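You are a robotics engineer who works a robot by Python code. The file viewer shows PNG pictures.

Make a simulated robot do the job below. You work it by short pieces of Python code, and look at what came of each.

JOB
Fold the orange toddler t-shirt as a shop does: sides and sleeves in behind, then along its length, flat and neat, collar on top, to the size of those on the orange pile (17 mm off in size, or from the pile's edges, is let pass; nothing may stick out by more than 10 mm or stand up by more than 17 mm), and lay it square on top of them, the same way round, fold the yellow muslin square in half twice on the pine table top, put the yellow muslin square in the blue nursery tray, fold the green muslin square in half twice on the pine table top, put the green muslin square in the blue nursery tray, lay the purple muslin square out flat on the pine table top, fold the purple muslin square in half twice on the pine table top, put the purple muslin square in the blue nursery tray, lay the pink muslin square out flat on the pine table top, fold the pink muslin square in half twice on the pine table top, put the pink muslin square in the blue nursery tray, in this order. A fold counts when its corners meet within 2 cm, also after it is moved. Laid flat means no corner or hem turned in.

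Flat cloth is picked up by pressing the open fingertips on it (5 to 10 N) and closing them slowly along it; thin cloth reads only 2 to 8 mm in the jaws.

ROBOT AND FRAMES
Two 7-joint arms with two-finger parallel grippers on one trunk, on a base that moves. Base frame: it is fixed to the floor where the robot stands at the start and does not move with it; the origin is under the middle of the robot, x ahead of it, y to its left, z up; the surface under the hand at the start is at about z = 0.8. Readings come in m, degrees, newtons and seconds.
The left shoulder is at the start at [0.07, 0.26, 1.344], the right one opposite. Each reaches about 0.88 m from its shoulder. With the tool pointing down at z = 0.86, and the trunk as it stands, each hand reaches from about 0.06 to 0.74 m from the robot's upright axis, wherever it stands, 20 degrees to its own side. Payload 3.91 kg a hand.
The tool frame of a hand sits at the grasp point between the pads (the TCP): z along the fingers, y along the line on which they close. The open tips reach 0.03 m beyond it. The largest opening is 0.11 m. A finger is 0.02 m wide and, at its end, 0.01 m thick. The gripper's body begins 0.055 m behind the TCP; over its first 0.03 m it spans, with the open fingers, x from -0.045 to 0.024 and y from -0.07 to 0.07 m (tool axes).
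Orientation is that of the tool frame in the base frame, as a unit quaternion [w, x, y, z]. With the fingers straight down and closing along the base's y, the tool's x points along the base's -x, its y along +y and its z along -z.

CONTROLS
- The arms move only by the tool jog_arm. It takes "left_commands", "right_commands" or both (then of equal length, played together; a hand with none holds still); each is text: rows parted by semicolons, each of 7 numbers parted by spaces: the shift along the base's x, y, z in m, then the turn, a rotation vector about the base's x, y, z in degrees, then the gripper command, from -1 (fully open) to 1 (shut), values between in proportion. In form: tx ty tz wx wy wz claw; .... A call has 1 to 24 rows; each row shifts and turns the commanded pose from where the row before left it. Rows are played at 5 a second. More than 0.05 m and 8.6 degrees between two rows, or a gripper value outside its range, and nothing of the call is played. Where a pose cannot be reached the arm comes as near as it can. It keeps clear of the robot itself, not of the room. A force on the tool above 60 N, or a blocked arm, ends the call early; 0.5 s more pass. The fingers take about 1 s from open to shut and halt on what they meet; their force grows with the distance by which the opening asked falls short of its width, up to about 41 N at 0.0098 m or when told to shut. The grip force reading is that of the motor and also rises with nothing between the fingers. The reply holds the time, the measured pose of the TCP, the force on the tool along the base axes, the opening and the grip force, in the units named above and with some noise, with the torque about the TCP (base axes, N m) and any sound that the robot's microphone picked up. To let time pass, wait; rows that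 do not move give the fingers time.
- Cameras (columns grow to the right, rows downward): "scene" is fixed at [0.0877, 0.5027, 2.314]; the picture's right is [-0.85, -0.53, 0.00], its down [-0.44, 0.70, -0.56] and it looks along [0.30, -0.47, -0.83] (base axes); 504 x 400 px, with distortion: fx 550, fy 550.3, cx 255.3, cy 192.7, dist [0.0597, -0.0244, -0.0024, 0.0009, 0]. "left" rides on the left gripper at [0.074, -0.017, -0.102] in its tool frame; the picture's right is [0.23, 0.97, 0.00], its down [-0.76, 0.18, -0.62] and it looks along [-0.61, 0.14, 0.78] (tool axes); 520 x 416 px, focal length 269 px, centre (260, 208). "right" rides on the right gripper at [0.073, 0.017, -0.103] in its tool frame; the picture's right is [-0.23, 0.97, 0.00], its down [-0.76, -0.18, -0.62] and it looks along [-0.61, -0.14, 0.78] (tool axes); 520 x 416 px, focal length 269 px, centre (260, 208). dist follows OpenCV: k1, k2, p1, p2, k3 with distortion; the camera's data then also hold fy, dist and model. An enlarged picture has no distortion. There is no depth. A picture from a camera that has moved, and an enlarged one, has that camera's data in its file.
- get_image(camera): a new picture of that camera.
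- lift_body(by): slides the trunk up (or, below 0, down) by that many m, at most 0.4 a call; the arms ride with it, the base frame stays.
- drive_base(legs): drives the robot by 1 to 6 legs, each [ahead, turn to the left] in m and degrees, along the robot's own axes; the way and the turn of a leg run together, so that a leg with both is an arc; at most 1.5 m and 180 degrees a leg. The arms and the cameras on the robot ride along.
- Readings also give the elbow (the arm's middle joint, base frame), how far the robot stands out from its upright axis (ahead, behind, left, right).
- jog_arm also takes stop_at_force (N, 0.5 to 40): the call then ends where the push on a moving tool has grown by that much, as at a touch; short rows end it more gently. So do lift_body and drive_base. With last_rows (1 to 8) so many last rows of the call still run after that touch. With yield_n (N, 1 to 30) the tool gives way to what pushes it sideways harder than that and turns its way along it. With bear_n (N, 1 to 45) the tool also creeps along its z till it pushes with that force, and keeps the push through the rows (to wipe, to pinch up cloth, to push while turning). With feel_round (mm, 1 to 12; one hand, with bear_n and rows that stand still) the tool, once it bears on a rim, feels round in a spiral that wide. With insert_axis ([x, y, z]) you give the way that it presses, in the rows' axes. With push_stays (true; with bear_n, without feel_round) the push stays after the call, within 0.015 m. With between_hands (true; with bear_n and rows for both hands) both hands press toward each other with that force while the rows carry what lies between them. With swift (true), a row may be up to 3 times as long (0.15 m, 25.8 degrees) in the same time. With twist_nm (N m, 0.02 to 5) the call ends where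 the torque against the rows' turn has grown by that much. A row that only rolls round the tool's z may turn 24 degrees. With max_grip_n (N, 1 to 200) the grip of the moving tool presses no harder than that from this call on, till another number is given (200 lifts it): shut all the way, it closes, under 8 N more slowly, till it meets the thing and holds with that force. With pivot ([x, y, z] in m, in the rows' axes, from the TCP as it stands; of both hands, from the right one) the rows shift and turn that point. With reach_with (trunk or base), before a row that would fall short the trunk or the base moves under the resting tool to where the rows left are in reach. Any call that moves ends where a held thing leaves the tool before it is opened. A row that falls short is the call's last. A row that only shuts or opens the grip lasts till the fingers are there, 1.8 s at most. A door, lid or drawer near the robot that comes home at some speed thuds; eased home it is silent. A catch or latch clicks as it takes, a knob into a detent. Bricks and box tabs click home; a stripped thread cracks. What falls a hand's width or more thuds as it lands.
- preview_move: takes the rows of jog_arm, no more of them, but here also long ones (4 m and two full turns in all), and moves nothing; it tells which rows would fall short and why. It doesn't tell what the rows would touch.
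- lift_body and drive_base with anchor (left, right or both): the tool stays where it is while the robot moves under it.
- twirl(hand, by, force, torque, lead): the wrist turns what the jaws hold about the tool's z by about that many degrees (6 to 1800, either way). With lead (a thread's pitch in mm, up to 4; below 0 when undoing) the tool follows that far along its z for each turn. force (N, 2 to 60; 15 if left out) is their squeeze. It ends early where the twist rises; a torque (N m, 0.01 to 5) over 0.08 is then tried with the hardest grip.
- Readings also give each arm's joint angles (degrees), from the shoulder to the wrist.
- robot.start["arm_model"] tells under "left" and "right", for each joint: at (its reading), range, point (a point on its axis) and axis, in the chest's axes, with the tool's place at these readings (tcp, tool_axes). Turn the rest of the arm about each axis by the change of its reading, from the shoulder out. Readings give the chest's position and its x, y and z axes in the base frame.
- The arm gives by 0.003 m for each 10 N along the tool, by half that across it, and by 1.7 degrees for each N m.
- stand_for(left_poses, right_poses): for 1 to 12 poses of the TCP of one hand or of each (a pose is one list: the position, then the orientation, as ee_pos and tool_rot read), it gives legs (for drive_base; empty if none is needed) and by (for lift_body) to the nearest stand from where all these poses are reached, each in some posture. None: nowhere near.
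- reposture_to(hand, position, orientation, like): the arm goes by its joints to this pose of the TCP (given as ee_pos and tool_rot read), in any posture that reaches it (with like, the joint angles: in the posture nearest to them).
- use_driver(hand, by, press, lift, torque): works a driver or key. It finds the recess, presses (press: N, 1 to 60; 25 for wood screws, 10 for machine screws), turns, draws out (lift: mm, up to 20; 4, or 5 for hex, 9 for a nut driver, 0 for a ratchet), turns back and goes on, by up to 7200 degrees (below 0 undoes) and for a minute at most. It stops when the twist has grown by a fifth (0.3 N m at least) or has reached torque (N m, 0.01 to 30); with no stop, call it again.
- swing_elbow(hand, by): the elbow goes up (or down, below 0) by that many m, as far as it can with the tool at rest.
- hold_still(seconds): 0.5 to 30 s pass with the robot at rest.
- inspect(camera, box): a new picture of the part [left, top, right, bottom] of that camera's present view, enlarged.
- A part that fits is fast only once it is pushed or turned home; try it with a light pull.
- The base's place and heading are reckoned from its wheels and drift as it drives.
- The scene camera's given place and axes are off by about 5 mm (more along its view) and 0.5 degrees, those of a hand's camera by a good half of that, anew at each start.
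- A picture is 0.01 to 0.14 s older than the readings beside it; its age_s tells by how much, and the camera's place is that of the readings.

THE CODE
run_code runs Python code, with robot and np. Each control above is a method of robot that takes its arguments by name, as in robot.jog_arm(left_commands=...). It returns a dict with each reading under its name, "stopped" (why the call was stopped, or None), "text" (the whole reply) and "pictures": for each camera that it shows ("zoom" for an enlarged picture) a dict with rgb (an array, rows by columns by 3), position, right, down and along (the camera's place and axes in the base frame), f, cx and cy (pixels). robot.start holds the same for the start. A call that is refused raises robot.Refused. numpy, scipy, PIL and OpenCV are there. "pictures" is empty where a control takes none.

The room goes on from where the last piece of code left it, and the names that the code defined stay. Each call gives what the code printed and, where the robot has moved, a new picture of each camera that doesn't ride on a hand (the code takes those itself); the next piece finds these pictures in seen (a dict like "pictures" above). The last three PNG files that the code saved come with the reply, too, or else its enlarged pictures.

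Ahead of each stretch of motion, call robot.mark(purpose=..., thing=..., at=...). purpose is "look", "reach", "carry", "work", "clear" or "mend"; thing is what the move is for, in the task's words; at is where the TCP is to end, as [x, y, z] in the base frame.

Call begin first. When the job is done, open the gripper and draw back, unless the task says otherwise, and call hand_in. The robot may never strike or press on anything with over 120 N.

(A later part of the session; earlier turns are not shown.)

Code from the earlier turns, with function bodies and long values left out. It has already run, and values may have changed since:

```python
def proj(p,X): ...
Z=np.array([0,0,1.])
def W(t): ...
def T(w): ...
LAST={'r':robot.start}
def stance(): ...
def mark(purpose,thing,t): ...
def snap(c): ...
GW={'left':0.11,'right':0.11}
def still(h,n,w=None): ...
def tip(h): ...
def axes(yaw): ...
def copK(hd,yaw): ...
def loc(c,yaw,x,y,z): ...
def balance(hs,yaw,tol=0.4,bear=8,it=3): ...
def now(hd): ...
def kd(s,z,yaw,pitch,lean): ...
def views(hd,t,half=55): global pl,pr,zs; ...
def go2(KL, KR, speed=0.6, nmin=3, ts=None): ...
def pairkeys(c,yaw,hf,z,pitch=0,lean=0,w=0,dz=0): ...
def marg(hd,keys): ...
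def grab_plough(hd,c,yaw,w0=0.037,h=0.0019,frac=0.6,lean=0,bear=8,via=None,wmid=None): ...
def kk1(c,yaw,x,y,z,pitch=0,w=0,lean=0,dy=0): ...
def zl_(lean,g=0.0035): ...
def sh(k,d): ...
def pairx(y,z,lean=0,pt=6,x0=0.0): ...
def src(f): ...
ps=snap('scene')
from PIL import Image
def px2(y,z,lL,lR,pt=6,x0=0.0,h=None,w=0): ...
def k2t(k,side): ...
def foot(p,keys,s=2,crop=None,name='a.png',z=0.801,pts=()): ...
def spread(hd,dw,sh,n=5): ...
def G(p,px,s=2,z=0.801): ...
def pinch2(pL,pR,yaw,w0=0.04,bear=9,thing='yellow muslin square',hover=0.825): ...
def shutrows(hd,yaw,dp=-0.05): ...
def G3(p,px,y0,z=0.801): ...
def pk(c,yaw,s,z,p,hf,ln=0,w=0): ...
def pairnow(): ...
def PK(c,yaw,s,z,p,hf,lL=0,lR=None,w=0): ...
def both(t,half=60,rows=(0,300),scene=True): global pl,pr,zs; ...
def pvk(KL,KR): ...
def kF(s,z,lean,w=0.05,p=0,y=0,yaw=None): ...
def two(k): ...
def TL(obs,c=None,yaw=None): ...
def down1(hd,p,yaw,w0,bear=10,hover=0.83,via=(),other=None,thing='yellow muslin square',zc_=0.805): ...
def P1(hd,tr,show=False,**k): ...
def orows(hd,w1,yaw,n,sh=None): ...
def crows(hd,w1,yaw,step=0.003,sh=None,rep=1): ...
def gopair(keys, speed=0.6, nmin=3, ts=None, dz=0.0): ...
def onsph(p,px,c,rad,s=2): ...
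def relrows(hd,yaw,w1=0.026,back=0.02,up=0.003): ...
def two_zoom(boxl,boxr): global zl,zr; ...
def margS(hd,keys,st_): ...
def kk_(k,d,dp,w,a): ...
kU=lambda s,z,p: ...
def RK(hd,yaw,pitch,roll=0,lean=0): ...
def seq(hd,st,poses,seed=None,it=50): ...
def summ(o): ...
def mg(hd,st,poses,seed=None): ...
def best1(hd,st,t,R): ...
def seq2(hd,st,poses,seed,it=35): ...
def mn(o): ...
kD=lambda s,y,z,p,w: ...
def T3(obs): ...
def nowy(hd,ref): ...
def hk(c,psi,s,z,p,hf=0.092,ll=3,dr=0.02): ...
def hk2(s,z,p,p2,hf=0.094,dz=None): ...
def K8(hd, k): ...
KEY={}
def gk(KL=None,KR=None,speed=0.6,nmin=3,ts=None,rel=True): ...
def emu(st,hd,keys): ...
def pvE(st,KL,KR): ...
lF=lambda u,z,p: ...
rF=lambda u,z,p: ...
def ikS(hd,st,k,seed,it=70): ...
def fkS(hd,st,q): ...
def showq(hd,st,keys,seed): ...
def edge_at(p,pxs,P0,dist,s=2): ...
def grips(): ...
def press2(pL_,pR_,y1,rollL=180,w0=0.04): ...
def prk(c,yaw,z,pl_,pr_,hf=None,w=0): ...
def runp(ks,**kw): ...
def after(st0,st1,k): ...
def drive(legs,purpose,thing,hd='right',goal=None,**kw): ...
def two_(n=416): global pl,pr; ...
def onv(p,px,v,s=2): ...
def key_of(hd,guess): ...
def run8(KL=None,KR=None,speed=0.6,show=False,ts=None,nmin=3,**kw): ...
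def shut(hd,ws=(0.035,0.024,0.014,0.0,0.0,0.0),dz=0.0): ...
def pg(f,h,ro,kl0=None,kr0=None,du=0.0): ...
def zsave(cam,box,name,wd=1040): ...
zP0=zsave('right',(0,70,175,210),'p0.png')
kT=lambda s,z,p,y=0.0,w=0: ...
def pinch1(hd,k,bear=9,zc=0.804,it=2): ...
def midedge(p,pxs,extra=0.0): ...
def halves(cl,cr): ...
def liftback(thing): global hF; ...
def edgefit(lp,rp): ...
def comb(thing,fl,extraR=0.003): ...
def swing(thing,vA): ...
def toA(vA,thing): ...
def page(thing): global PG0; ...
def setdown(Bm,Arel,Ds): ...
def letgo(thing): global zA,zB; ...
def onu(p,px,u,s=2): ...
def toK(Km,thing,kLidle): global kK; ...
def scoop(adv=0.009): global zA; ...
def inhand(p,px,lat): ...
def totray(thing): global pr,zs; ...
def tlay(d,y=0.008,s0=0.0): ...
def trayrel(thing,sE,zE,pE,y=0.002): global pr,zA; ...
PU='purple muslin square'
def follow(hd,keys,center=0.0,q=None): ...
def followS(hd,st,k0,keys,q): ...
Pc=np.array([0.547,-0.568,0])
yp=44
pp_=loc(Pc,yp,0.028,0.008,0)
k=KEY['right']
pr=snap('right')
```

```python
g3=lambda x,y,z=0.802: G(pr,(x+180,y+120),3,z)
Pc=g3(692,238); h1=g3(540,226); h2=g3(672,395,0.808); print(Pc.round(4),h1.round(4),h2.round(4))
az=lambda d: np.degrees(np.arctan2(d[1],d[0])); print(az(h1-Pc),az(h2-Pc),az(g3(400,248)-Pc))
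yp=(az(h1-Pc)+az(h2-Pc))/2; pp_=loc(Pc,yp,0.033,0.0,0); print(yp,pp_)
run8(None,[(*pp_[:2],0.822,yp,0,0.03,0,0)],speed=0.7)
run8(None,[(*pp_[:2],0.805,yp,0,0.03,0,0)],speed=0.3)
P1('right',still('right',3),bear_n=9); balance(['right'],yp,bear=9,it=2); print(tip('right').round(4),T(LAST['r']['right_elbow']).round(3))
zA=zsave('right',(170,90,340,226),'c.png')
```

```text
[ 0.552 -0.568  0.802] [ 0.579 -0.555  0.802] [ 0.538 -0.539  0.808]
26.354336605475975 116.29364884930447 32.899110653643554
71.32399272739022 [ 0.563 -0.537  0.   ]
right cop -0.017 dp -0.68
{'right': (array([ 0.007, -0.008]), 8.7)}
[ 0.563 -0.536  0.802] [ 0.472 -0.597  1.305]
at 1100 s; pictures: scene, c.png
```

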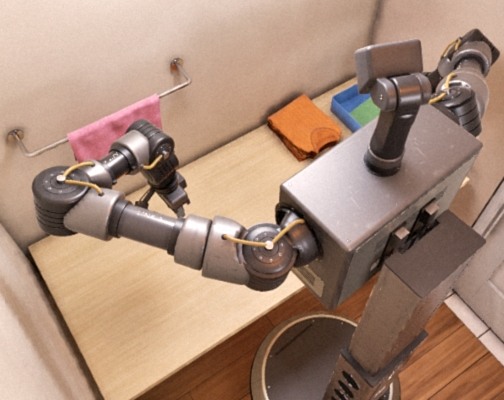

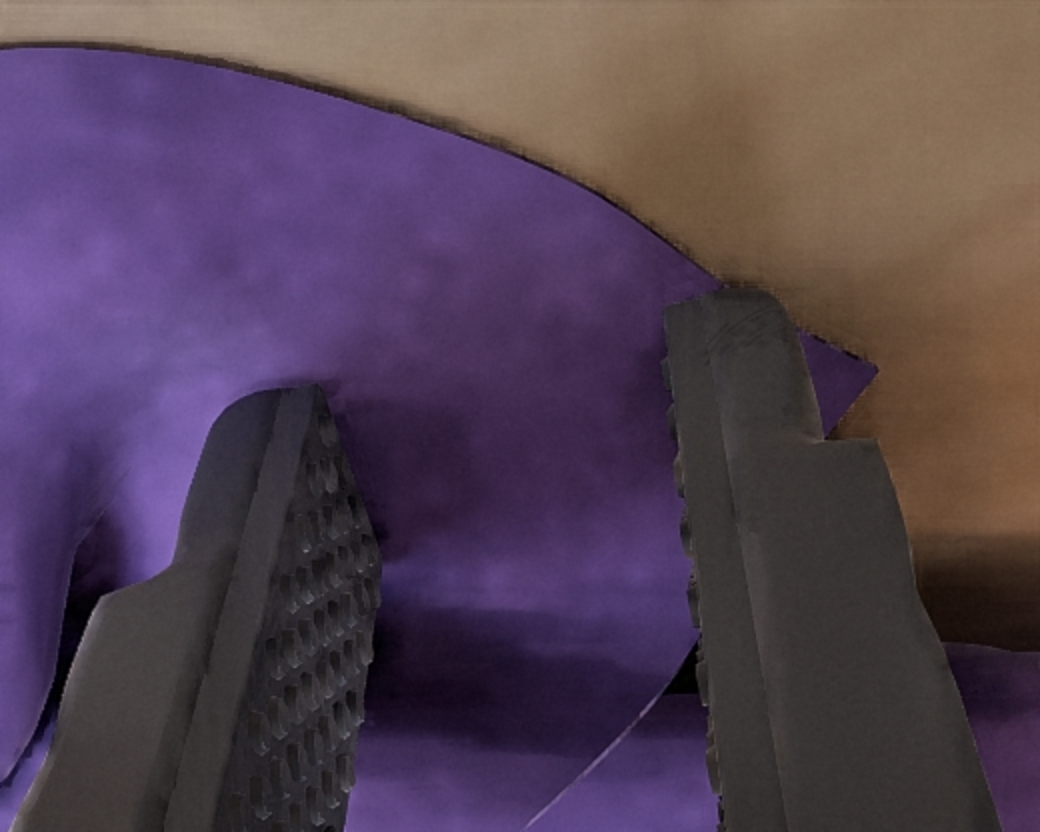

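```python
import inspect as _insp
print()
print(KEY)
print(tip('right'),tip('left'),grips())
```

```text
save (p, name, s=1) | proj (p, X) | ray (p, u, v) | bp (p, u, v, z=0.8) | tri (obs) | ortho (p, xr, yr, z=0.8, res=0.001, grid=0.05, name=None, pts=None, ret='raw') | W (t) | T (w) | zoom (cam, box) | zoom_region (cam, xr, yr, z=0.8, base=None, pad=4) | mosaic (cam, xr, yr, z=0.8, res=0.0006, n=(2, 2), grid=0.05, name=None, pts=None) | drawgrid (im, xr, yr, res, grid, pts=None) | bpu (p, u, v, uu) | fk (hand, q) | quat (R) | Rq (q) | ori (yaw=0, tilt=(0, 0, 0)) | pose (t, R) | fkj (h, q) | ik (h, p, R, q0, it=60, center=0.0) | tochest (st, t, R) | margin (q) | sols (h, st, t, R, n=25, seed=0) | bestm (h, p, R, seeds) | chk (h, st, poses, seed=[70, 10, -100, 90, -65, -10, 0]) | upd (r, show=True) | cur (h) | stance () | status (r=None) | mark (purpose, thing, t) | carryover (stB, t, R, stA) | dev (h, qa, qb) | fkT (h, q, st=None) | snap (c) | tips_overlay (h, name, box=None, s=2) | fix (h, p) | claw (w) | rows_from (h, traj, start=None) | slerp (Ra, Rb, s) | ease (s) | play (left=None, right=None, preview=True, force=False, show=True, **kw) | pv (left=None, right=None) | still (h, n, w=None) | pinch_traj (h, inward, wend=0.006, step=0.004, frac=1.0) | both (t, half=60, rows=(0, 300), scene=True) | arc (p0, p1, h, ths, R0_, R1_, w=0.0, zend=None) | tipT (tr) | tip (h) | orth2 (name, xr, yr, z=0.804, res=0.0006, grid=0.02, cams=('left', 'right'), vert=False, pts=None) | TP (t, R) | path2 (h, pts, Rend, w, n) | rebase (h, tr, done) | hands (tl, pitch=0, yaw=0) | maxstep (h, tr) | move (left=None, right=None, nmin=3, speed=0.93, **kw) | fold_rows (t0, t1, ths, hh, side) | openw (left=None, right=None, show=False) | cop (h) | pinch2 (pL, pR, yaw, w0=0.04, bear=9, thing='yellow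 muslin square', hover=0.825) | shut (hd, ws=(0.035, 0.024, 0.014, 0.0, 0.0, 0.0), dz=0.0) | pit (w, hh=0.0065) | pinch3 (h, ws, inward, orif) | fR (w) | pair (c, pitch, yaw, lean=6, half=0.0725, dl=0.0, down=None) | pairpath (keys, n, ts=None) | overlay (p, polys, name, s=2) | dense_height (pa, pb, xr, yr, zs, res=0.001, win=13) | hands2 (tl, pitch, yaw, side) | byP (Pt, R, w) | Ppos (h) | closeP (P0, P1, R, ws) | sweep (pa, pb, xr, yr, zs, res=0.0004, sig=12) | H (p, s, l=0) | PT (t, R) | K (st, x, y, z) | Rz (a) | slide_rows (hd, keys, n, side=0) | axes (yaw) | orthoK (p, c, yaw, hx, hy, z=0.801, res=0.0003, grid=0.01) | hop (hd, t, R, w, n=5, up=0.01) | copK (hd, yaw) | closing (hd, w1=0.012, step=0.003, dp=0.0, yaw=0.0, sh=None) | toK (Km, thing, kLidle) | foldarc (hd, t1, R1, hh, ths, w=0.0) | pairT (c, yaw, pitch, half, lean=0, dz=0.0, w=0.0) | pairgo (keys, n=None, ts=None, speed=0.8, w=0.0, eas=True) | pairnow () | loc (c, yaw, x, y, z) | cl2 (hd, ws) | pvw (L, R_) | segd (a, b, c, d) | armgap (L, R_, every=3) | balance (hs, yaw, tol=0.4, bear=8, it=3) | dpof (hd, yaw) | both_shift (d, n=3, w=0.0) | closeP2 (hd, shift, yaw, n=5) | hanglay (k0, c, yaw, hf, s_top=0.082, s_end=-0.058, pitch_end=10, lean=0, ztop=0.945, zend=0.808, via=None) | look2 (c, yaw, z=0.803, hx=(-0.15, 0.15), hy=(-0.09, 0.09), res=0.0003, name='o.png') | pitchof (hd, yaw) | plough (hd, yaw, sgn, h, frac=0.6, w1=0.012, n=7, extra=0.1, maxp=4.6) | toL (t, c, yaw) | hk (c, psi, s, z, p, hf=0.092, ll=3, dr=0.02) | triL (obs, c, yaw) | pz (p, s) | poses (keys) | go1 (hd, keys, speed=0.6, w=None, lean=0, nmin=3, eas=True) | now (hd) | chk1 (hd, keys, st_=None) | kd (s, z, yaw, pitch, lean) | views (hd, t, half=55) | go2 (KL, KR, speed=0.6, nmin=3, ts=None) | pairkeys (c, yaw, hf, z, pitch=0, lean=0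, w=0, dz=0) | marg (hd, keys) | grab_plough (hd, c, yaw, w0=0.037, h=0.0019, frac=0.6, lean=0, bear=8, via=None, wmid=None) | letgo (thing) | kk1 (c, yaw, x, y, z, pitch=0, w=0, lean=0, dy=0) | zl_ (lean, g=0.0035) | sh (k, d) | pairx (y, z, lean=0, pt=6, x0=0.0) | src (f) | px2 (y, z, lL, lR, pt=6, x0=0.0, h=None, w=0) | k2t (k, side) | foot (p, keys, s=2, crop=None, name='a.png', z=0.801, pts=()) | spread (hd, dw, sh, n=5) | G (p, px, s=2, z=0.801) | shutrows (hd, yaw, dp=-0.05) | G3 (p, px, y0, z=0.801) | pk (c, yaw, s, z, p, hf, ln=0, w=0) | gopair (keys, speed=0.6, nmin=3, ts=None, dz=0.0) | PK (c, yaw, s, z, p, hf, lL=0, lR=None, w=0) | relrows (hd, yaw, w1=0.026, back=0.02, up=0.003) | pvk (KL, KR) | kF (s, z, lean, w=0.05, p=0, y=0, yaw=None) | two (k) | TL (obs, c=None, yaw=None) | down1 (hd, p, yaw, w0, bear=10, hover=0.83, via=(), other=None, thing='yellow muslin square', zc_=0.805) | P1 (hd, tr, show=False, **k) | crows (hd, w1, yaw, step=0.003, sh=None, rep=1) | orows (hd, w1, yaw, n, sh=None) | onsph (p, px, c, rad, s=2) | two_zoom (boxl, boxr) | margS (hd, keys, st_) | kk_ (k, d, dp, w, a) | kU (s, z, p) | RK (hd, yaw, pitch, roll=0, lean=0) | seq (hd, st, poses, seed=None, it=50) | summ (o) | mg (hd, st, poses, seed=None) | best1 (hd, st, t, R) | seq2 (hd, st, poses, seed, it=35) | mn (o) | kD (s, y, z, p, w) | T3 (obs) | nowy (hd, ref) | hk2 (s, z, p, p2, hf=0.094, dz=None) | K8 (hd, k) | gk (KL=None, KR=None, speed=0.6, nmin=3, ts=None, rel=True) | run8 (KL=None, KR=None, speed=0.6, show=False, ts=None, nmin=3, **kw) | emu (st, hd, keys) | pvE (st, KL, KR) | lF (u, z, p) | rF (u, z, p) | ikS (hd, st, k, seed, it=70) | fkS (hd, st, q) | showq (hd, st, keys, seed) | edge_at (p, pxs, P0, dist, s=2) | grips () | press2 (pL_, pR_, y1, rollL=180, w0=0.04) |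 prk (c, yaw, z, pl_, pr_, hf=None, w=0) | runp (ks, **kw) | after (st0, st1, k) | drive (legs, purpose, thing, hd='right', goal=None, **kw) | two_ (n=416) | onv (p, px, v, s=2) | key_of (hd, guess) | pg (f, h, ro, kl0=None, kr0=None, du=0.0) | zsave (cam, box, name, wd=1040) | kT (s, z, p, y=0.0, w=0) | tlay (d, y=0.008, s0=0.0) | pinch1 (hd, k, bear=9, zc=0.804, it=2) | midedge (p, pxs, extra=0.0) | halves (cl, cr) | liftback (thing) | edgefit (lp, rp) | comb (thing, fl, extraR=0.003) | swing (thing, vA) | toA (vA, thing) | page (thing) | setdown (Bm, Arel, Ds) | onu (p, px, u, s=2) | scoop (adv=0.009) | inhand (p, px, lat) | totray (thing) | trayrel (thing, sE, zE, pE, y=0.002) | follow (hd, keys, center=0.0, q=None) | followS (hd, st, k0, keys, q) | g3 (x, y, z=0.802) | az (d) | 
{'left': (np.float64(0.6056869630450488), np.float64(0.24549118165368006), np.float64(1.1100095480916121), np.float64(6.196641398900709), 0, 0.035, 5, 0), 'right': (np.float64(0.5629047283232433), np.float64(-0.5365224022797939), 0.805, np.float64(71.32399272739022), 0, 0.03, 0, 0)}
[ 0.563 -0.536  0.802] [0.605 0.246 1.111] {'left': (0.0342, 0.1), 'right': (0.0295, 0.0)}
at 1100 s; pictures: none, as the robot has not moved
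```

```python
P1('right',crows('right',0,yp),bear_n=9)
KEY['right']=(*tip('right'),yp,0,0,0,0)
print(grips(),tip('right'))
pr=snap('right'); Image.fromarray(pr['rgb']).resize((1040,832),Image.BICUBIC).save('c.png')
zA=zsave('right',(170,60,350,204),'a.png')
c=proj(ps,W(np.array([0.55,-0.5,0.81]))); print(c); zs=zsave('scene',(c[0]-50,c[1]-40,c[0]+50,c[1]+40),'b.png')
```

```text
{'left': (0.0342, 0.0), 'right': (0.0017, 3.1)} [ 0.563 -0.535  0.802]
[384.781 165.043]
at 1107 s; pictures: scene, c.png, a.png, b.png
```

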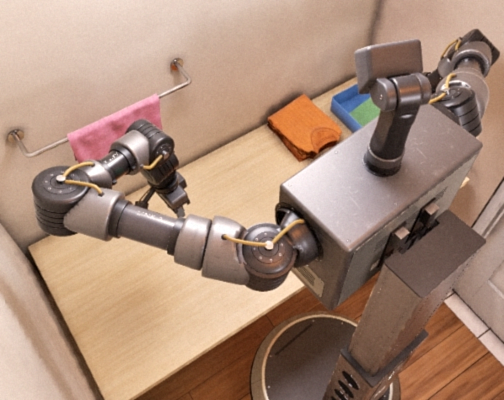

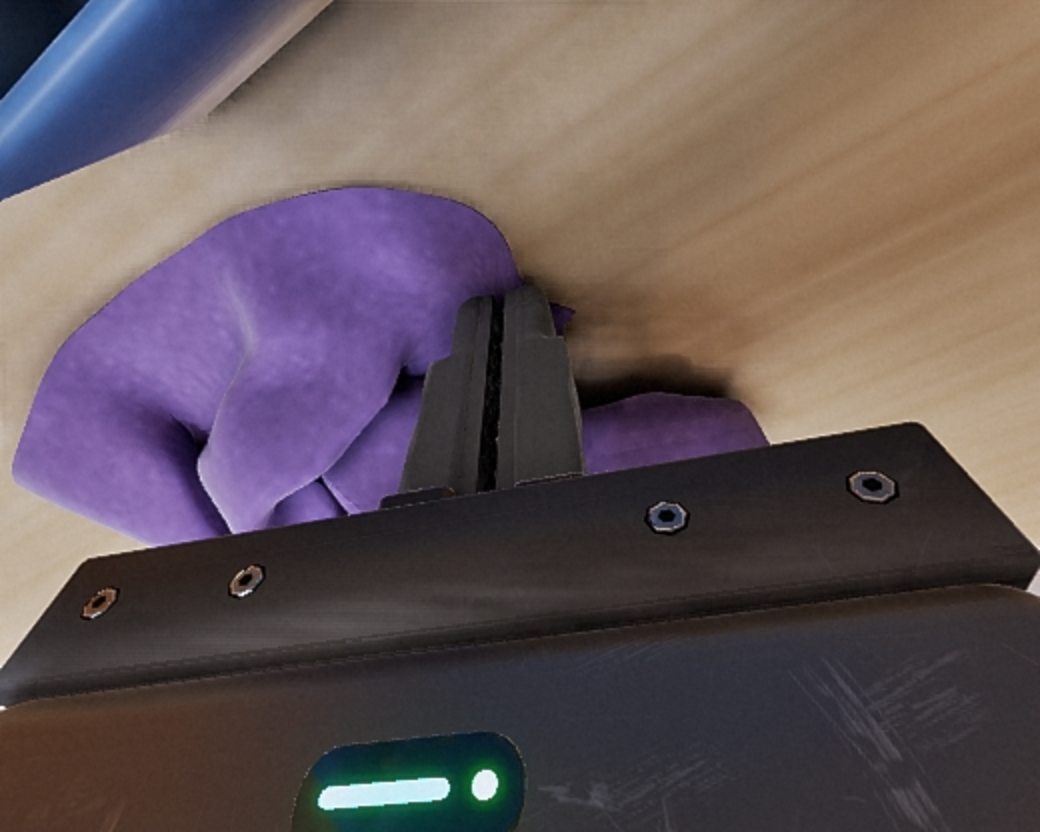

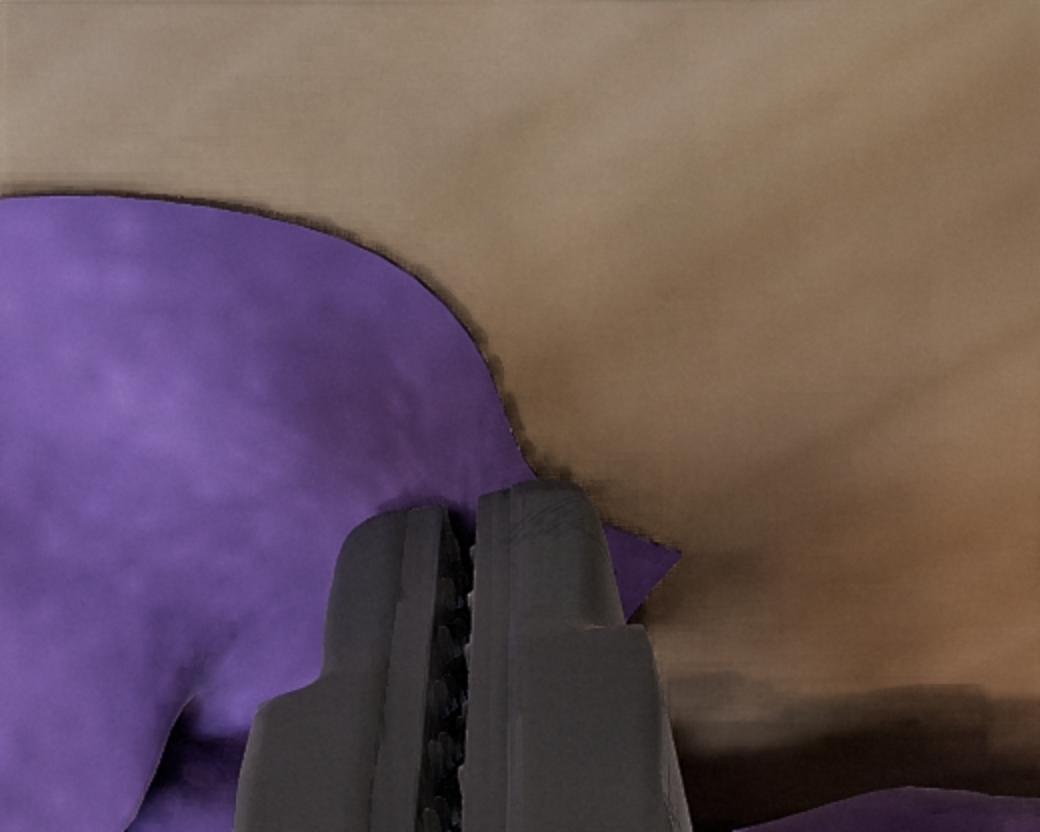

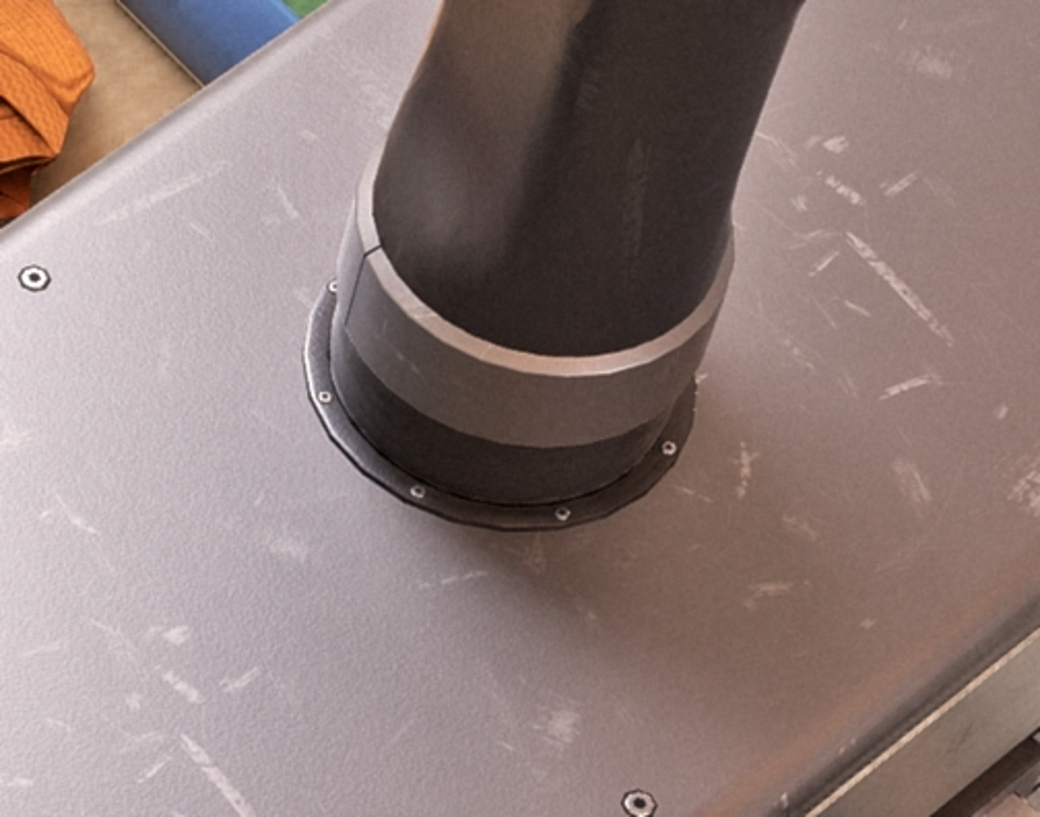

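```python
mark('carry','purple muslin square',np.array([0.58,-0.1,1.2]))
run8(None,[(0.56,-0.53,0.83,yp,0,0,0,0),(0.555,-0.505,0.885,yp-3,0,0,0,0)],speed=0.45,show=True)
print(grips())
pr=snap('right'); Image.fromarray(pr['rgb']).resize((1040,832),Image.BICUBIC).save('c.png')
```

```text
STOPPED: stopped in row 3 (right hand): the held thing left the tool; the commanded pose is now the measured one
  * stopped in row 3 (right hand) : the held thing left the tool; the commanded pose is now the measured one
t=1107.8 stance [ 0.192 -0.036  5.531  1.429]
  l p [0.605 0.248 1.141] z [ 0.01 -0.09 -1.  ] x [-0.11  0.99 -0.09] w 0.0342 g 0.0 F [ 0.4  0.2 -0.2] q [ 100   40 -110  123  -69    0   82] elb [0.52 0.48 1.47]
  r p [ 0.558 -0.528  0.863] z [ 0. -0. -1.] x [ 0.95 -0.33  0.  ] w 0.0009 g 0.1 F [-0.7  0.  -0.3] q [  59   67 -118   91  -32  -13  -45] elb [ 0.46 -0.61  1.33]
{'left': (0.0342, 0.0), 'right': (0.0009, 0.1)}
at 1108 s; pictures: scene, c.png
```

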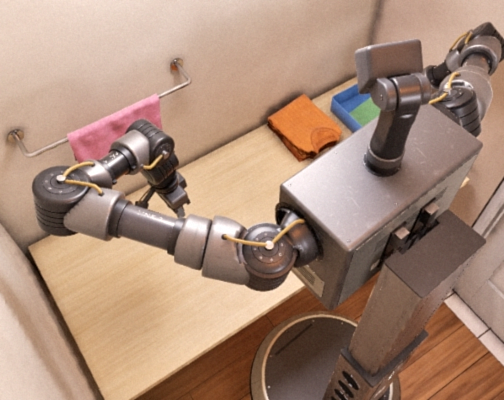

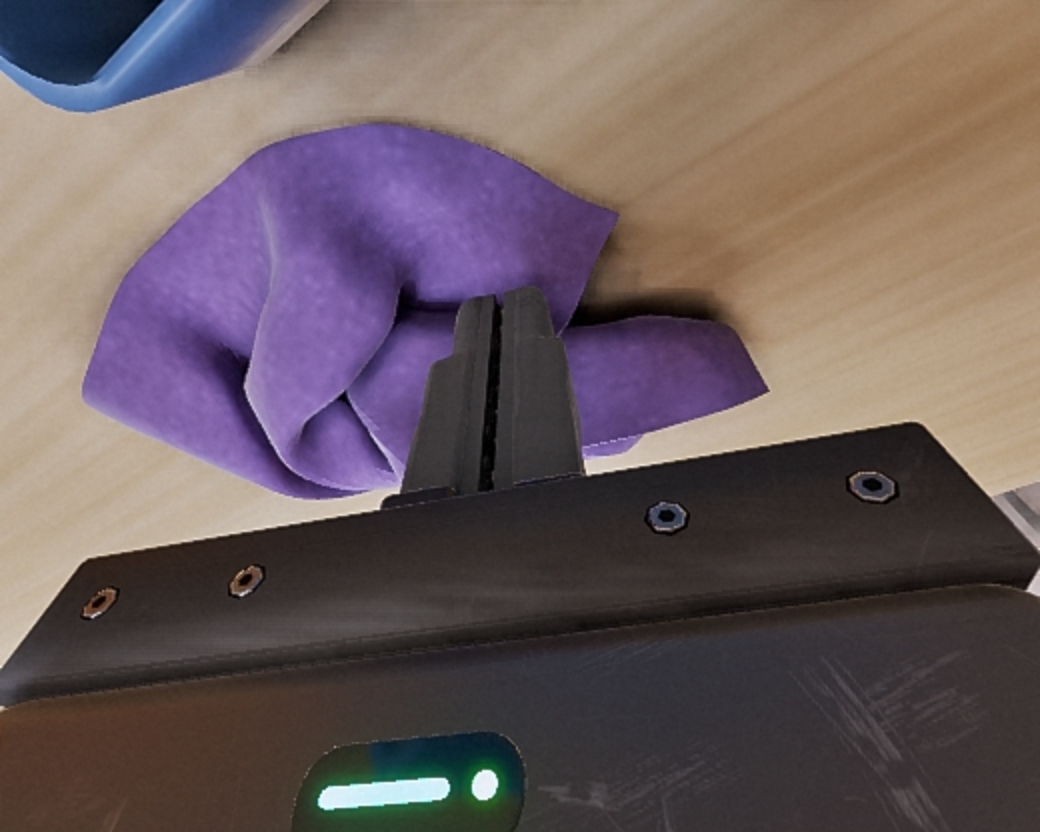

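```python
KEY['right']=(*tip('right'),yp-0.3,0,0,0,0); print(KEY['right'])
prA=pr
zA=zsave('right',(30,50,230,260),'a.png',wd=900); zB=zsave('right',(210,50,410,260),'b.png',wd=900)
for px in [(618,214),(560,335),(765,390),(735,325),(400,300),(350,395),(300,440),(245,385),(84,400),(370,125),(262,160)]:
    print(px,G(pr,px,2,0.805).round(3),G(pr,px,2,0.825).round(3))
```

```text
(np.float64(0.5584821228422805), np.float64(-0.5278825838981434), np.float64(0.8334003001218494), np.float64(71.02399272739022), 0, 0, 0, 0)
(618, 214) [ 0.56  -0.566  0.805] [ 0.567 -0.567  0.825]
(560, 335) [ 0.534 -0.532  0.805] [ 0.544 -0.536  0.825]
(765, 390) [ 0.474 -0.584  0.805] [ 0.492 -0.582  0.825]
(735, 325) [ 0.506 -0.583  0.805] [ 0.52  -0.582  0.825]
(400, 300) [ 0.573 -0.494  0.805] [ 0.579 -0.504  0.825]
(350, 395) [ 0.553 -0.454  0.805] [ 0.561 -0.468  0.825]
(300, 440) [ 0.548 -0.422  0.805] [ 0.556 -0.44   0.825]
(245, 385) [ 0.577 -0.425  0.805] [ 0.582 -0.443  0.825]
(84, 400) [ 0.604 -0.369  0.805] [ 0.606 -0.394  0.825]
(370, 125) [ 0.616 -0.521  0.805] [ 0.616 -0.527  0.825]
(262, 160) [ 0.626 -0.489  0.805] [ 0.625 -0.499  0.825]
at 1108 s; pictures: a.png, b.png
```

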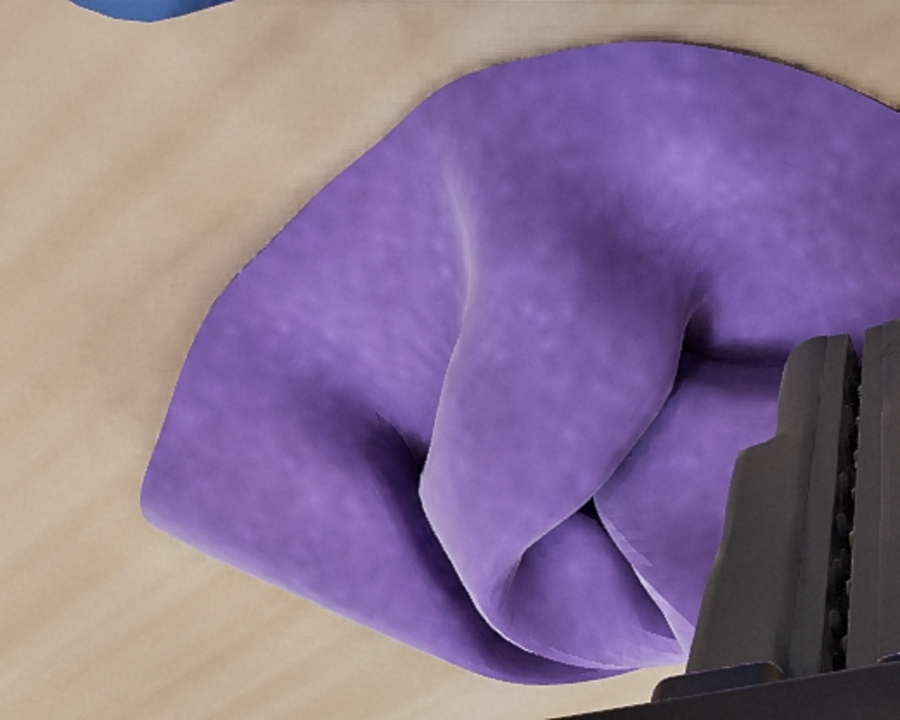

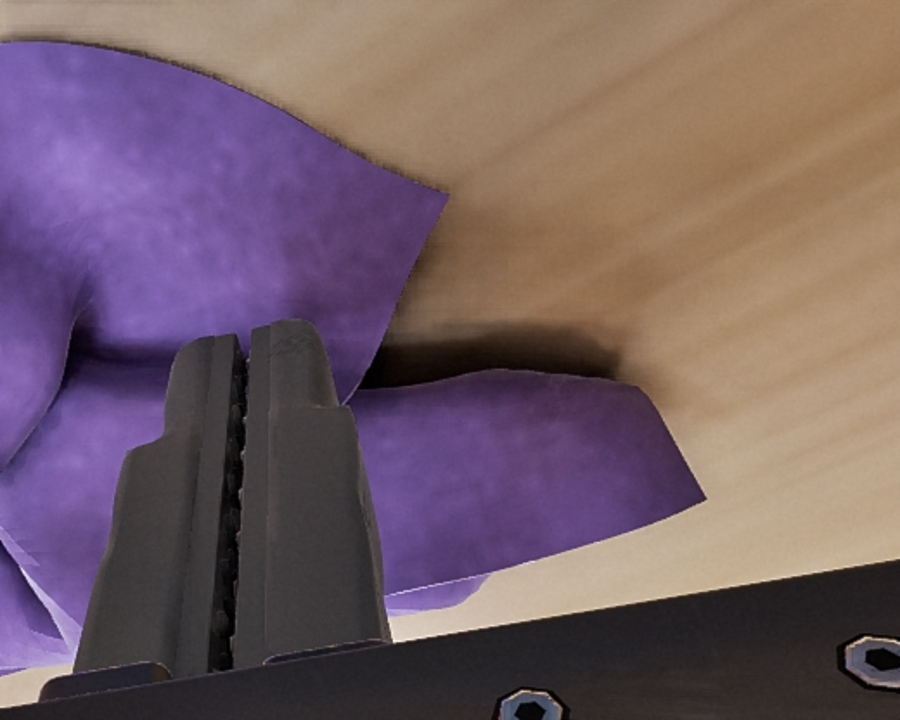

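```python
P1c=G(prA,(618,214),2,0.803); print(P1c)
for px in [(560,195),(500,160),(440,133),(370,125)]: d=G(prA,px,2,0.803)-P1c; print('hem1',np.degrees(np.arctan2(d[1],d[0])).round(1),np.linalg.norm(d).round(3))
for px in [(600,255),(580,305)]: d=G(prA,px,2,0.803)-P1c; print('hem2',np.degrees(np.arctan2(d[1],d[0])).round(1),np.linalg.norm(d).round(3))
yp=72; c=P1c+axes(yp)[0]*0.041; kp=(c[0],c[1],0.804,yp,0,0.044,0,0); print(kp)
im=foot(prA,[kp],s=3,crop=(100,30,400,260),name='a.png',z=0.802)
follow('right',[(c[0],c[1],0.828,yp,0,0.044,0,0),kp])
```

```text
[ 0.559 -0.566  0.803]
hem1 40.5 0.018
hem1 34.6 0.038
hem1 34.7 0.055
hem1 39.0 0.073
hem2 129.3 0.013
hem2 130.4 0.031
(np.float64(0.5718736095778466), np.float64(-0.5270956680723788), 0.804, 72, 0, 0.044, 0, 0)
0 [ 0.571 -0.527  0.86 ] [  59.   65. -118.   89.  -33.  -11.  -45.] elb [ 0.468 -0.605  1.323] e0.000
2 [ 0.572 -0.527  0.834] [  56.   62. -119.   84.  -30.  -10.  -46.] elb [ 0.475 -0.593  1.304] e0.000
at 1108 s; pictures: a.png
```

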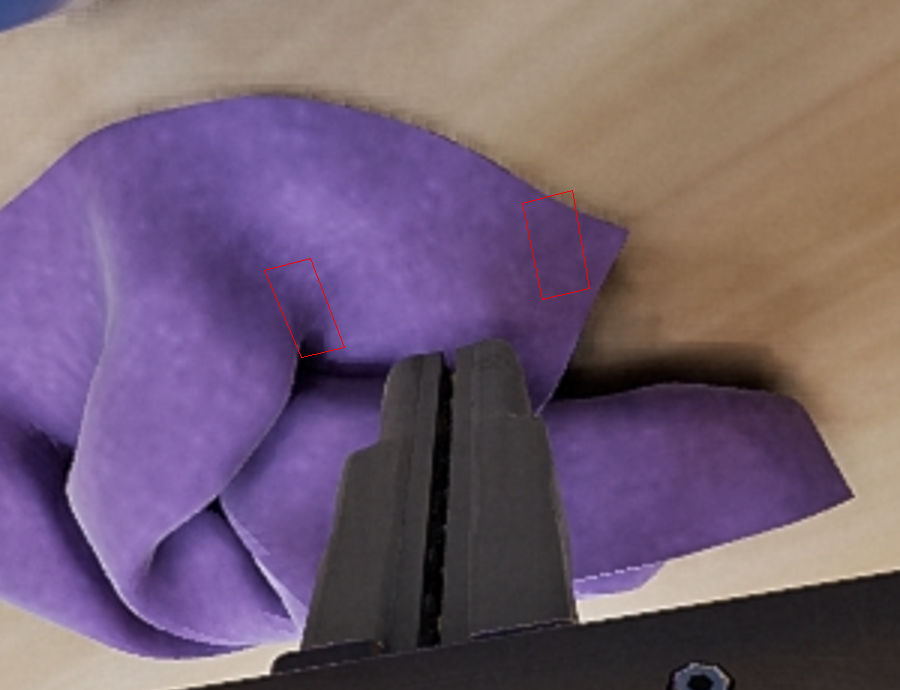

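```python
mark('mend','purple muslin square',np.array([kp[0],kp[1],0.832]))
run8(None,[(kp[0]-0.001,kp[1],0.83,yp,0,0.044,0,0),(kp[0],kp[1],0.817,yp,0,0.044,0,0),kp],speed=0.3)
P1('right',still('right',3),bear_n=9); balance(['right'],yp,bear=9,it=2); print(tip('right'),grips())
zA=zsave('right',(140,50,370,234),'a.png')
```

```text
right cop 0.0219 dp 0.60
right cop 0.0122 dp 0.26
{'right': (array([ 0.012, -0.002]), 8.2)}
[ 0.573 -0.527  0.802] {'left': (0.0342, 0.0), 'right': (0.0443, 0.0)}
at 1112 s; pictures: scene, a.png
```

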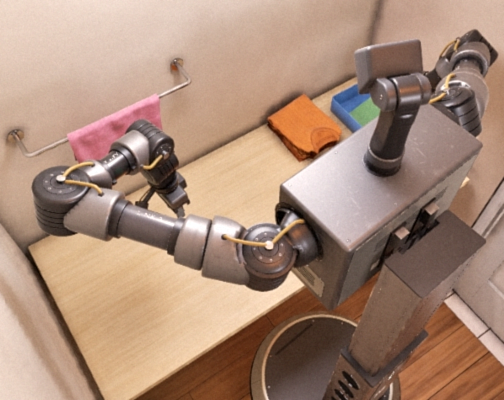

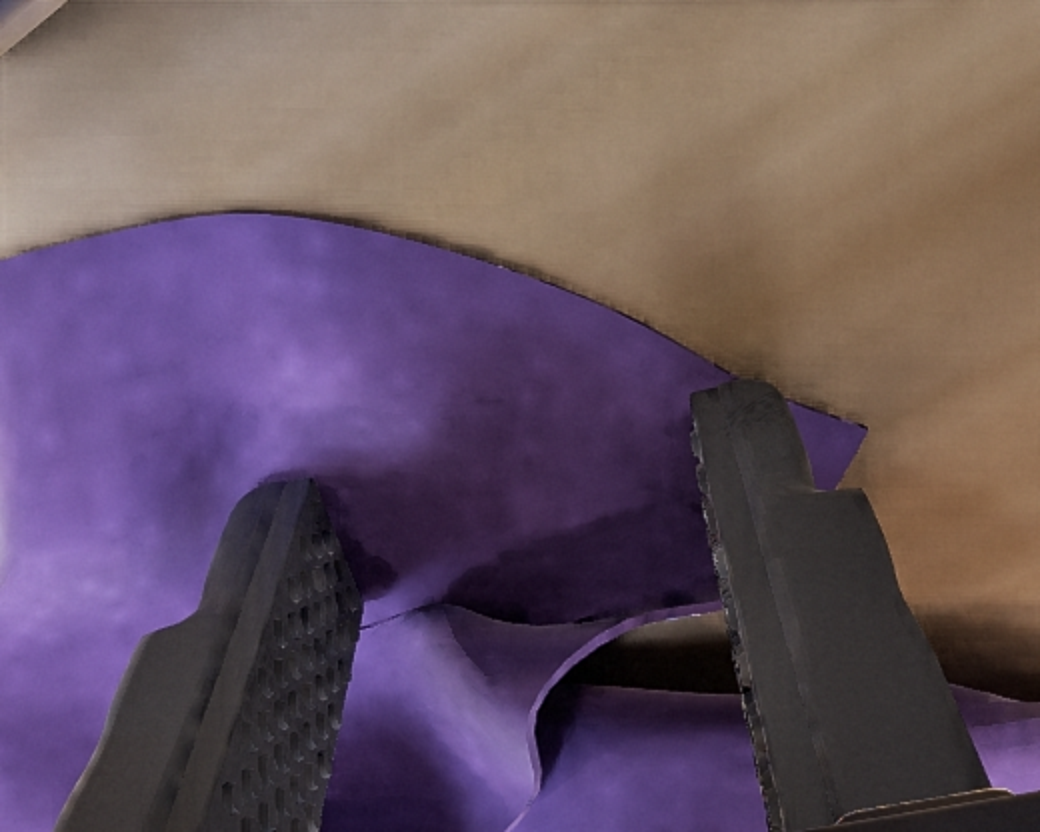

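```python
P1('right',crows('right',0.02,yp),bear_n=9); print(grips(),copK('right',yp))
zA=zsave('right',(140,50,370,234),'a.png')
```

```text
{'left': (0.0342, 0.0), 'right': (0.0182, 1.2)} [0.01 0.  ]
at 1119 s; pictures: scene, a.png
```

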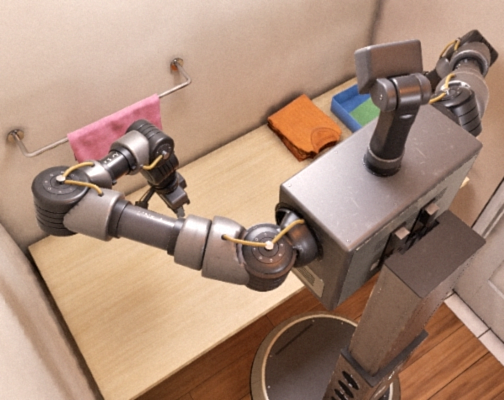

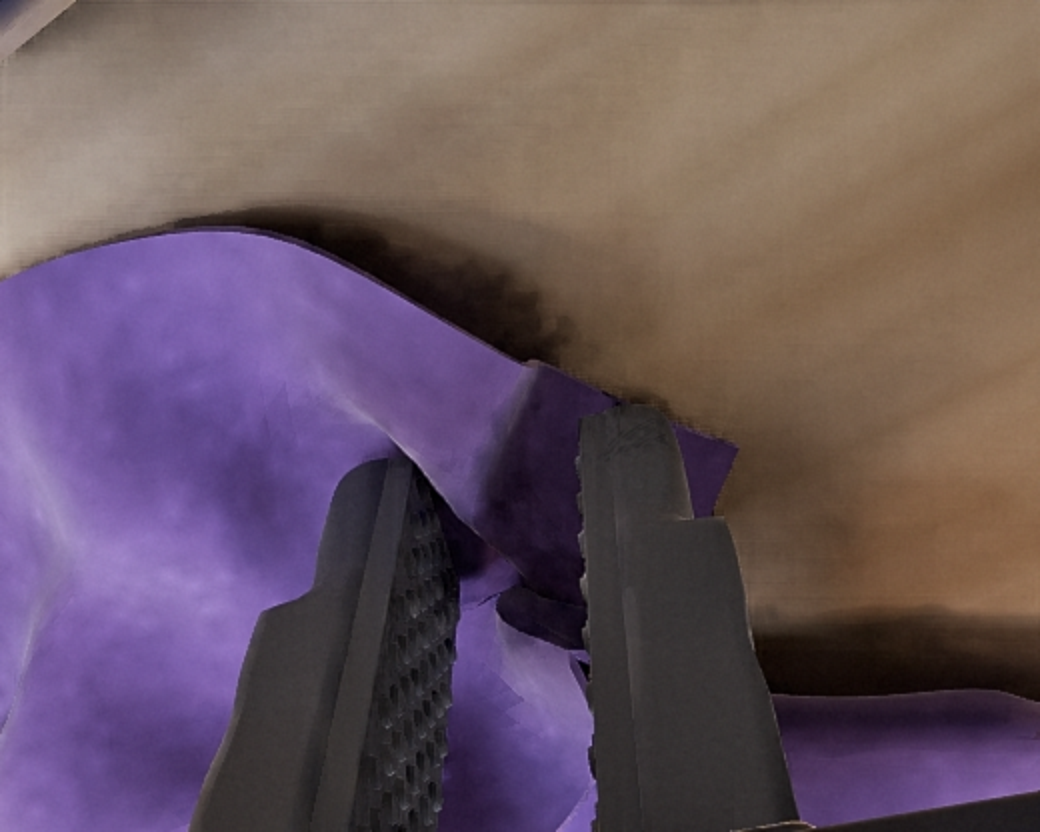

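```python
GW['right']=0.018
tr=crows('right',0,yp); P1('right',tr+[tr[-1]]*2,bear_n=9); KEY['right']=(*tip('right'),yp,0,0,0,0); print(grips(),tip('right'))
zA=zsave('right',(140,50,370,234),'a.png')
```

```text
{'left': (0.0342, 0.0), 'right': (0.0027, 40.7)} [ 0.573 -0.526  0.802]
at 1120 s; pictures: scene, a.png
```

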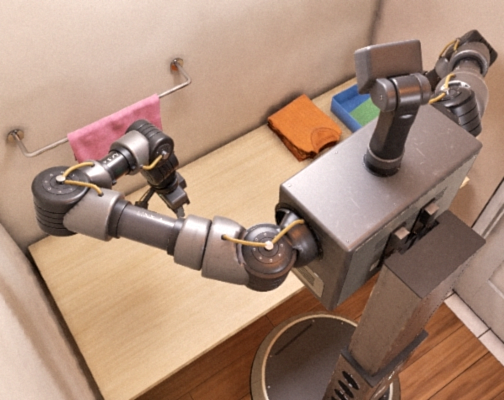

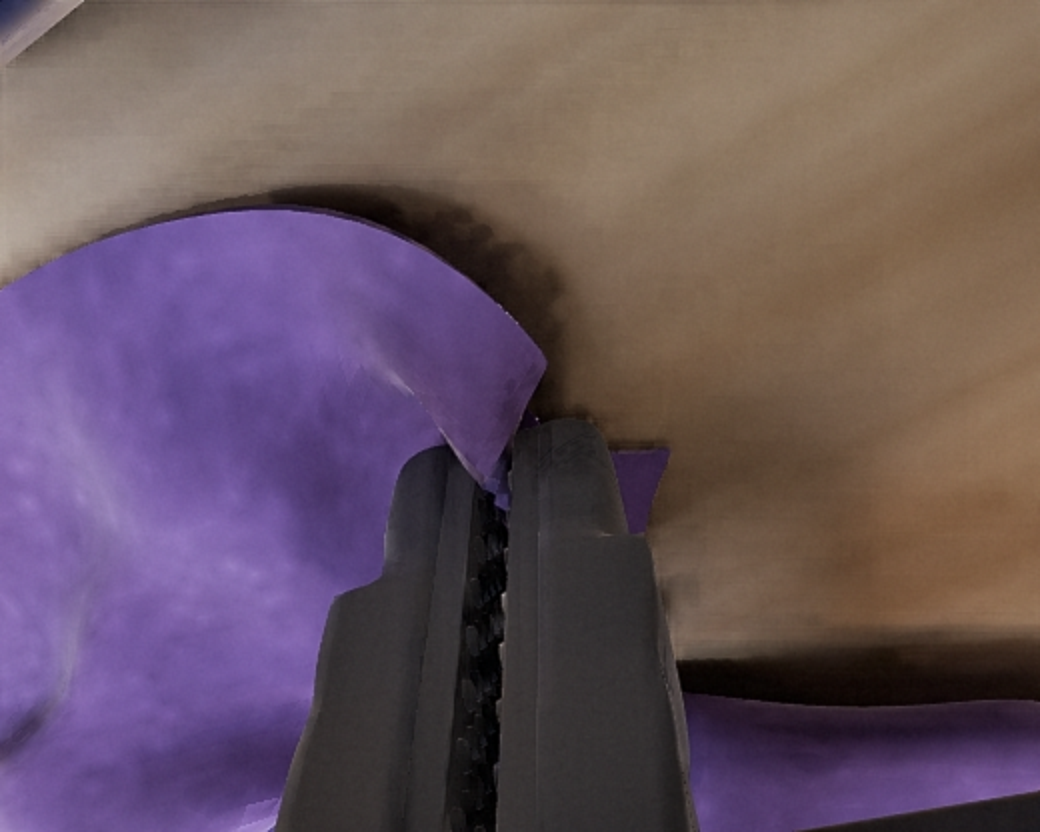

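```python
print([(j['range']) for j in robot.start['arm_model']['left']['joints']] if 'joints' in robot.start['arm_model']['left'] else robot.start['arm_model']['left'].keys())
KR=[(0.568,-0.515,0.86,yp,0,0,0,0),(0.56,-0.43,0.98,68,0,0,0,0),(0.58,-0.26,1.12,63,0,0,5,0),(0.62,-0.10,1.19,60,0,0,10,0)]
follow('right',KR)
for lean in (70,85):
  KL=[(0.61,0.22,1.08,5,0,0.04,15,60),(0.615,0.17,1.03,5,0,0.05,40,130),(0.62,0.10,0.98,5,0,0.06,lean,180)]
  follow('left',KL); print(K8('left',KL[-1])[1].round(2))
print(pvE(stance(),KL,KR))
```

```text
dict_keys(['at', 'range', 'point', 'axis', 'slides', 'tcp', 'tool_axes'])
0 [ 0.572 -0.525  0.843] [  56.   64. -117.   85.  -31.   -9.  -47.] elb [ 0.47  -0.597  1.31 ] e0.000
4 [ 0.566 -0.504  0.916] [  65.   71. -115.  101.  -43.  -16.  -41.] elb [ 0.452 -0.62   1.353] e0.000
8 [ 0.56  -0.431  1.009] [  76.   70. -111.  122.  -62.  -21.  -15.] elb [ 0.466 -0.618  1.382] e0.000
12 [ 0.57  -0.335  1.099] [  89.   57. -106.  136.  -78.  -10.   18.] elb [ 0.546 -0.564  1.417] e0.000
16 [ 0.588 -0.231  1.167] [  98.   40. -100.  135.  -79.    5.   37.] elb [ 0.614 -0.477  1.464] e0.000
20 [ 0.612 -0.143  1.206] [101.  27. -96. 124. -78.  14.  42.] elb [ 0.644 -0.4    1.492] e0.000
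23 [ 0.625 -0.103  1.22 ] [102.  22. -95. 117. -78.  17.  42.] elb [ 0.652 -0.364  1.5  ] e0.000
0 [0.605 0.249 1.14 ] [ 100.   40. -111.  123.  -69.   -0.   80.] elb [0.519 0.481 1.471] e0.000
4 [0.606 0.246 1.135] [  99.   40. -111.  122.  -68.   -1.   69.] elb [0.519 0.482 1.467] e0.000
8 [0.607 0.241 1.128] [  98.   41. -111.  122.  -65.   -1.   53.] elb [0.516 0.485 1.461] e0.000
12 [0.608 0.234 1.118] [  96.   42. -111.  121.  -61.   -2.   31.] elb [0.512 0.491 1.451] e0.000
16 [0.61  0.226 1.106] [  94.   44. -112.  120.  -56.   -2.    7.] elb [0.505 0.499 1.437] e0.000
20 [0.611 0.216 1.09 ] [  90.   46. -112.  118.  -49.   -1.  -20.] elb [0.494 0.509 1.419] e0.000
24 [0.612 0.204 1.072] [  86.   48. -113.  115.  -40.    1.  -48.] elb [0.481 0.519 1.396] e0.000
28 [0.613 0.189 1.053] [  80.   49. -113.  111.  -29.    6.  -75.] elb [0.471 0.524 1.37 ] e0.000
32 [0.615 0.17  1.032] [  73.   49. -114.  106.  -18.   12.  -99.] elb [0.466 0.52  1.34 ] e0.000
36 [0.616 0.15  1.011] [  67.   46. -114.  100.   -7.   20. -117.] elb [0.465 0.508 1.307] e0.000
40 [0.617 0.134 0.996] [  61.   43. -114.   93.    1.   27. -129.] elb [0.464 0.494 1.277] e0.000
42 [0.618 0.128 0.99 ] [  60.   42. -114.   91.    4.   29. -133.] elb [0.464 0.488 1.267] e0.000
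[[ 0.03 -1.    0.08]
 [-0.34 -0.09 -0.94]
 [ 0.94 -0.   -0.34]]
0 [0.605 0.249 1.14 ] [ 100.   40. -111.  123.  -69.   -0.   80.] elb [0.519 0.481 1.471] e0.000
4 [0.606 0.246 1.135] [  99.   40. -111.  122.  -68.   -1.   69.] elb [0.519 0.482 1.467] e0.000
8 [0.607 0.241 1.128] [  98.   41. -111.  122.  -65.   -1.   53.] elb [0.516 0.485 1.461] e0.000
12 [0.608 0.234 1.118] [  96.   42. -111.  121.  -61.   -2.   31.] elb [0.512 0.491 1.451] e0.000
16 [0.61  0.225 1.106] [  94.   44. -112.  120.  -56.   -2.    7.] elb [0.505 0.499 1.437] e0.000
20 [0.611 0.215 1.09 ] [  91.   46. -112.  118.  -49.   -2.  -19.] elb [0.496 0.508 1.42 ] e0.000
24 [0.612 0.203 1.073] [  86.   48. -113.  115.  -40.    1.  -48.] elb [0.483 0.518 1.397] e0.000
28 [0.613 0.189 1.053] [  80.   49. -113.  111.  -29.    6.  -75.] elb [0.471 0.524 1.37 ] e0.000
32 [0.615 0.172 1.03 ] [  72.   49. -114.  104.  -15.   16. -100.] elb [0.459 0.523 1.332] e0.000
36 [0.616 0.152 1.007] [  61.   46. -113.   94.   -0.   30. -119.] elb [0.453 0.507 1.284] e0.000
40 [0.617 0.136 0.989] [  52.   42. -110.   83.   12.   43. -128.] elb [0.447 0.481 1.236] e0.000
42 [0.617 0.13  0.983] [  49.   39. -108.   79.   15.   47. -130.] elb [0.443 0.469 1.218] e0.000
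[[ 0.01 -1.    0.09]
 [-0.09 -0.09 -0.99]
 [ 1.   -0.   -0.09]]
Traceback (most recent call last):
  File "code448", line 7, in <module>
    print(pvE(stance(),KL,KR))
          ~~~^^^^^^^^^^^^^^^^
  File "code363", line 35, in pvE
    return robot.preview_move(**rows)['text'][:520].replace('\n',' | ')
           ~~~~~~~~~~~~~~~~~~^^^^^^^^
Refused: give rows for one hand, or as many for the one as for the other
at 1120 s; pictures: none, as the robot has not moved
```

```python
KR=[(0.568,-0.51,0.86,yp,0,0,0,0),(0.562,-0.42,0.97,68,0,0,0,0),(0.58,-0.26,1.12,63,0,0,5,0),(0.62,-0.10,1.19,60,0,0,10,0)]
KL=[(0.607,0.235,1.105,6,0,0.04,10,25),(0.61,0.215,1.08,5,0,0.045,25,80),(0.615,0.17,1.035,5,0,0.05,55,140),(0.62,0.12,1.0,5,0,0.06,86,180)]
mark('carry','purple muslin square',np.array([0.62,-0.10,1.22]))
r=run8(KL,KR,speed=0.7,show=True); print(grips())
two_(416)
c=proj(ps,W(np.array([0.62,-0.1,1.0]))); print(c); zs=zsave('scene',(c[0]-70,c[1]-60,c[0]+70,c[1]+60),'b.png')
```

```text
t=1131.1 stance [ 0.193 -0.036  5.525  1.429]
  l p [0.618 0.149 1.003] z [ 0.09 -0.99 -0.07] x [ 0.   -0.07  1.  ] w 0.0581 g 0.0 F [ 0.8 -0.3 -0.5] q [  50   43 -108   82   15   49 -130] elb [0.44 0.49 1.23]
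  r p [ 0.623 -0.102  1.216] z [-0.15  0.08 -0.99] x [ 0.85 -0.49 -0.17] w 0.0025 g 41.1 F [-0.5 -0.  -0.2] q [ 107   21 -103  118  -69   18   44] elb [ 0.65 -0.36  1.53]
{'left': (0.0581, 0.0), 'right': (0.0025, 41.1)}
[278.821 171.775]
at 1132 s; pictures: scene, a.png, c.png, b.png
```

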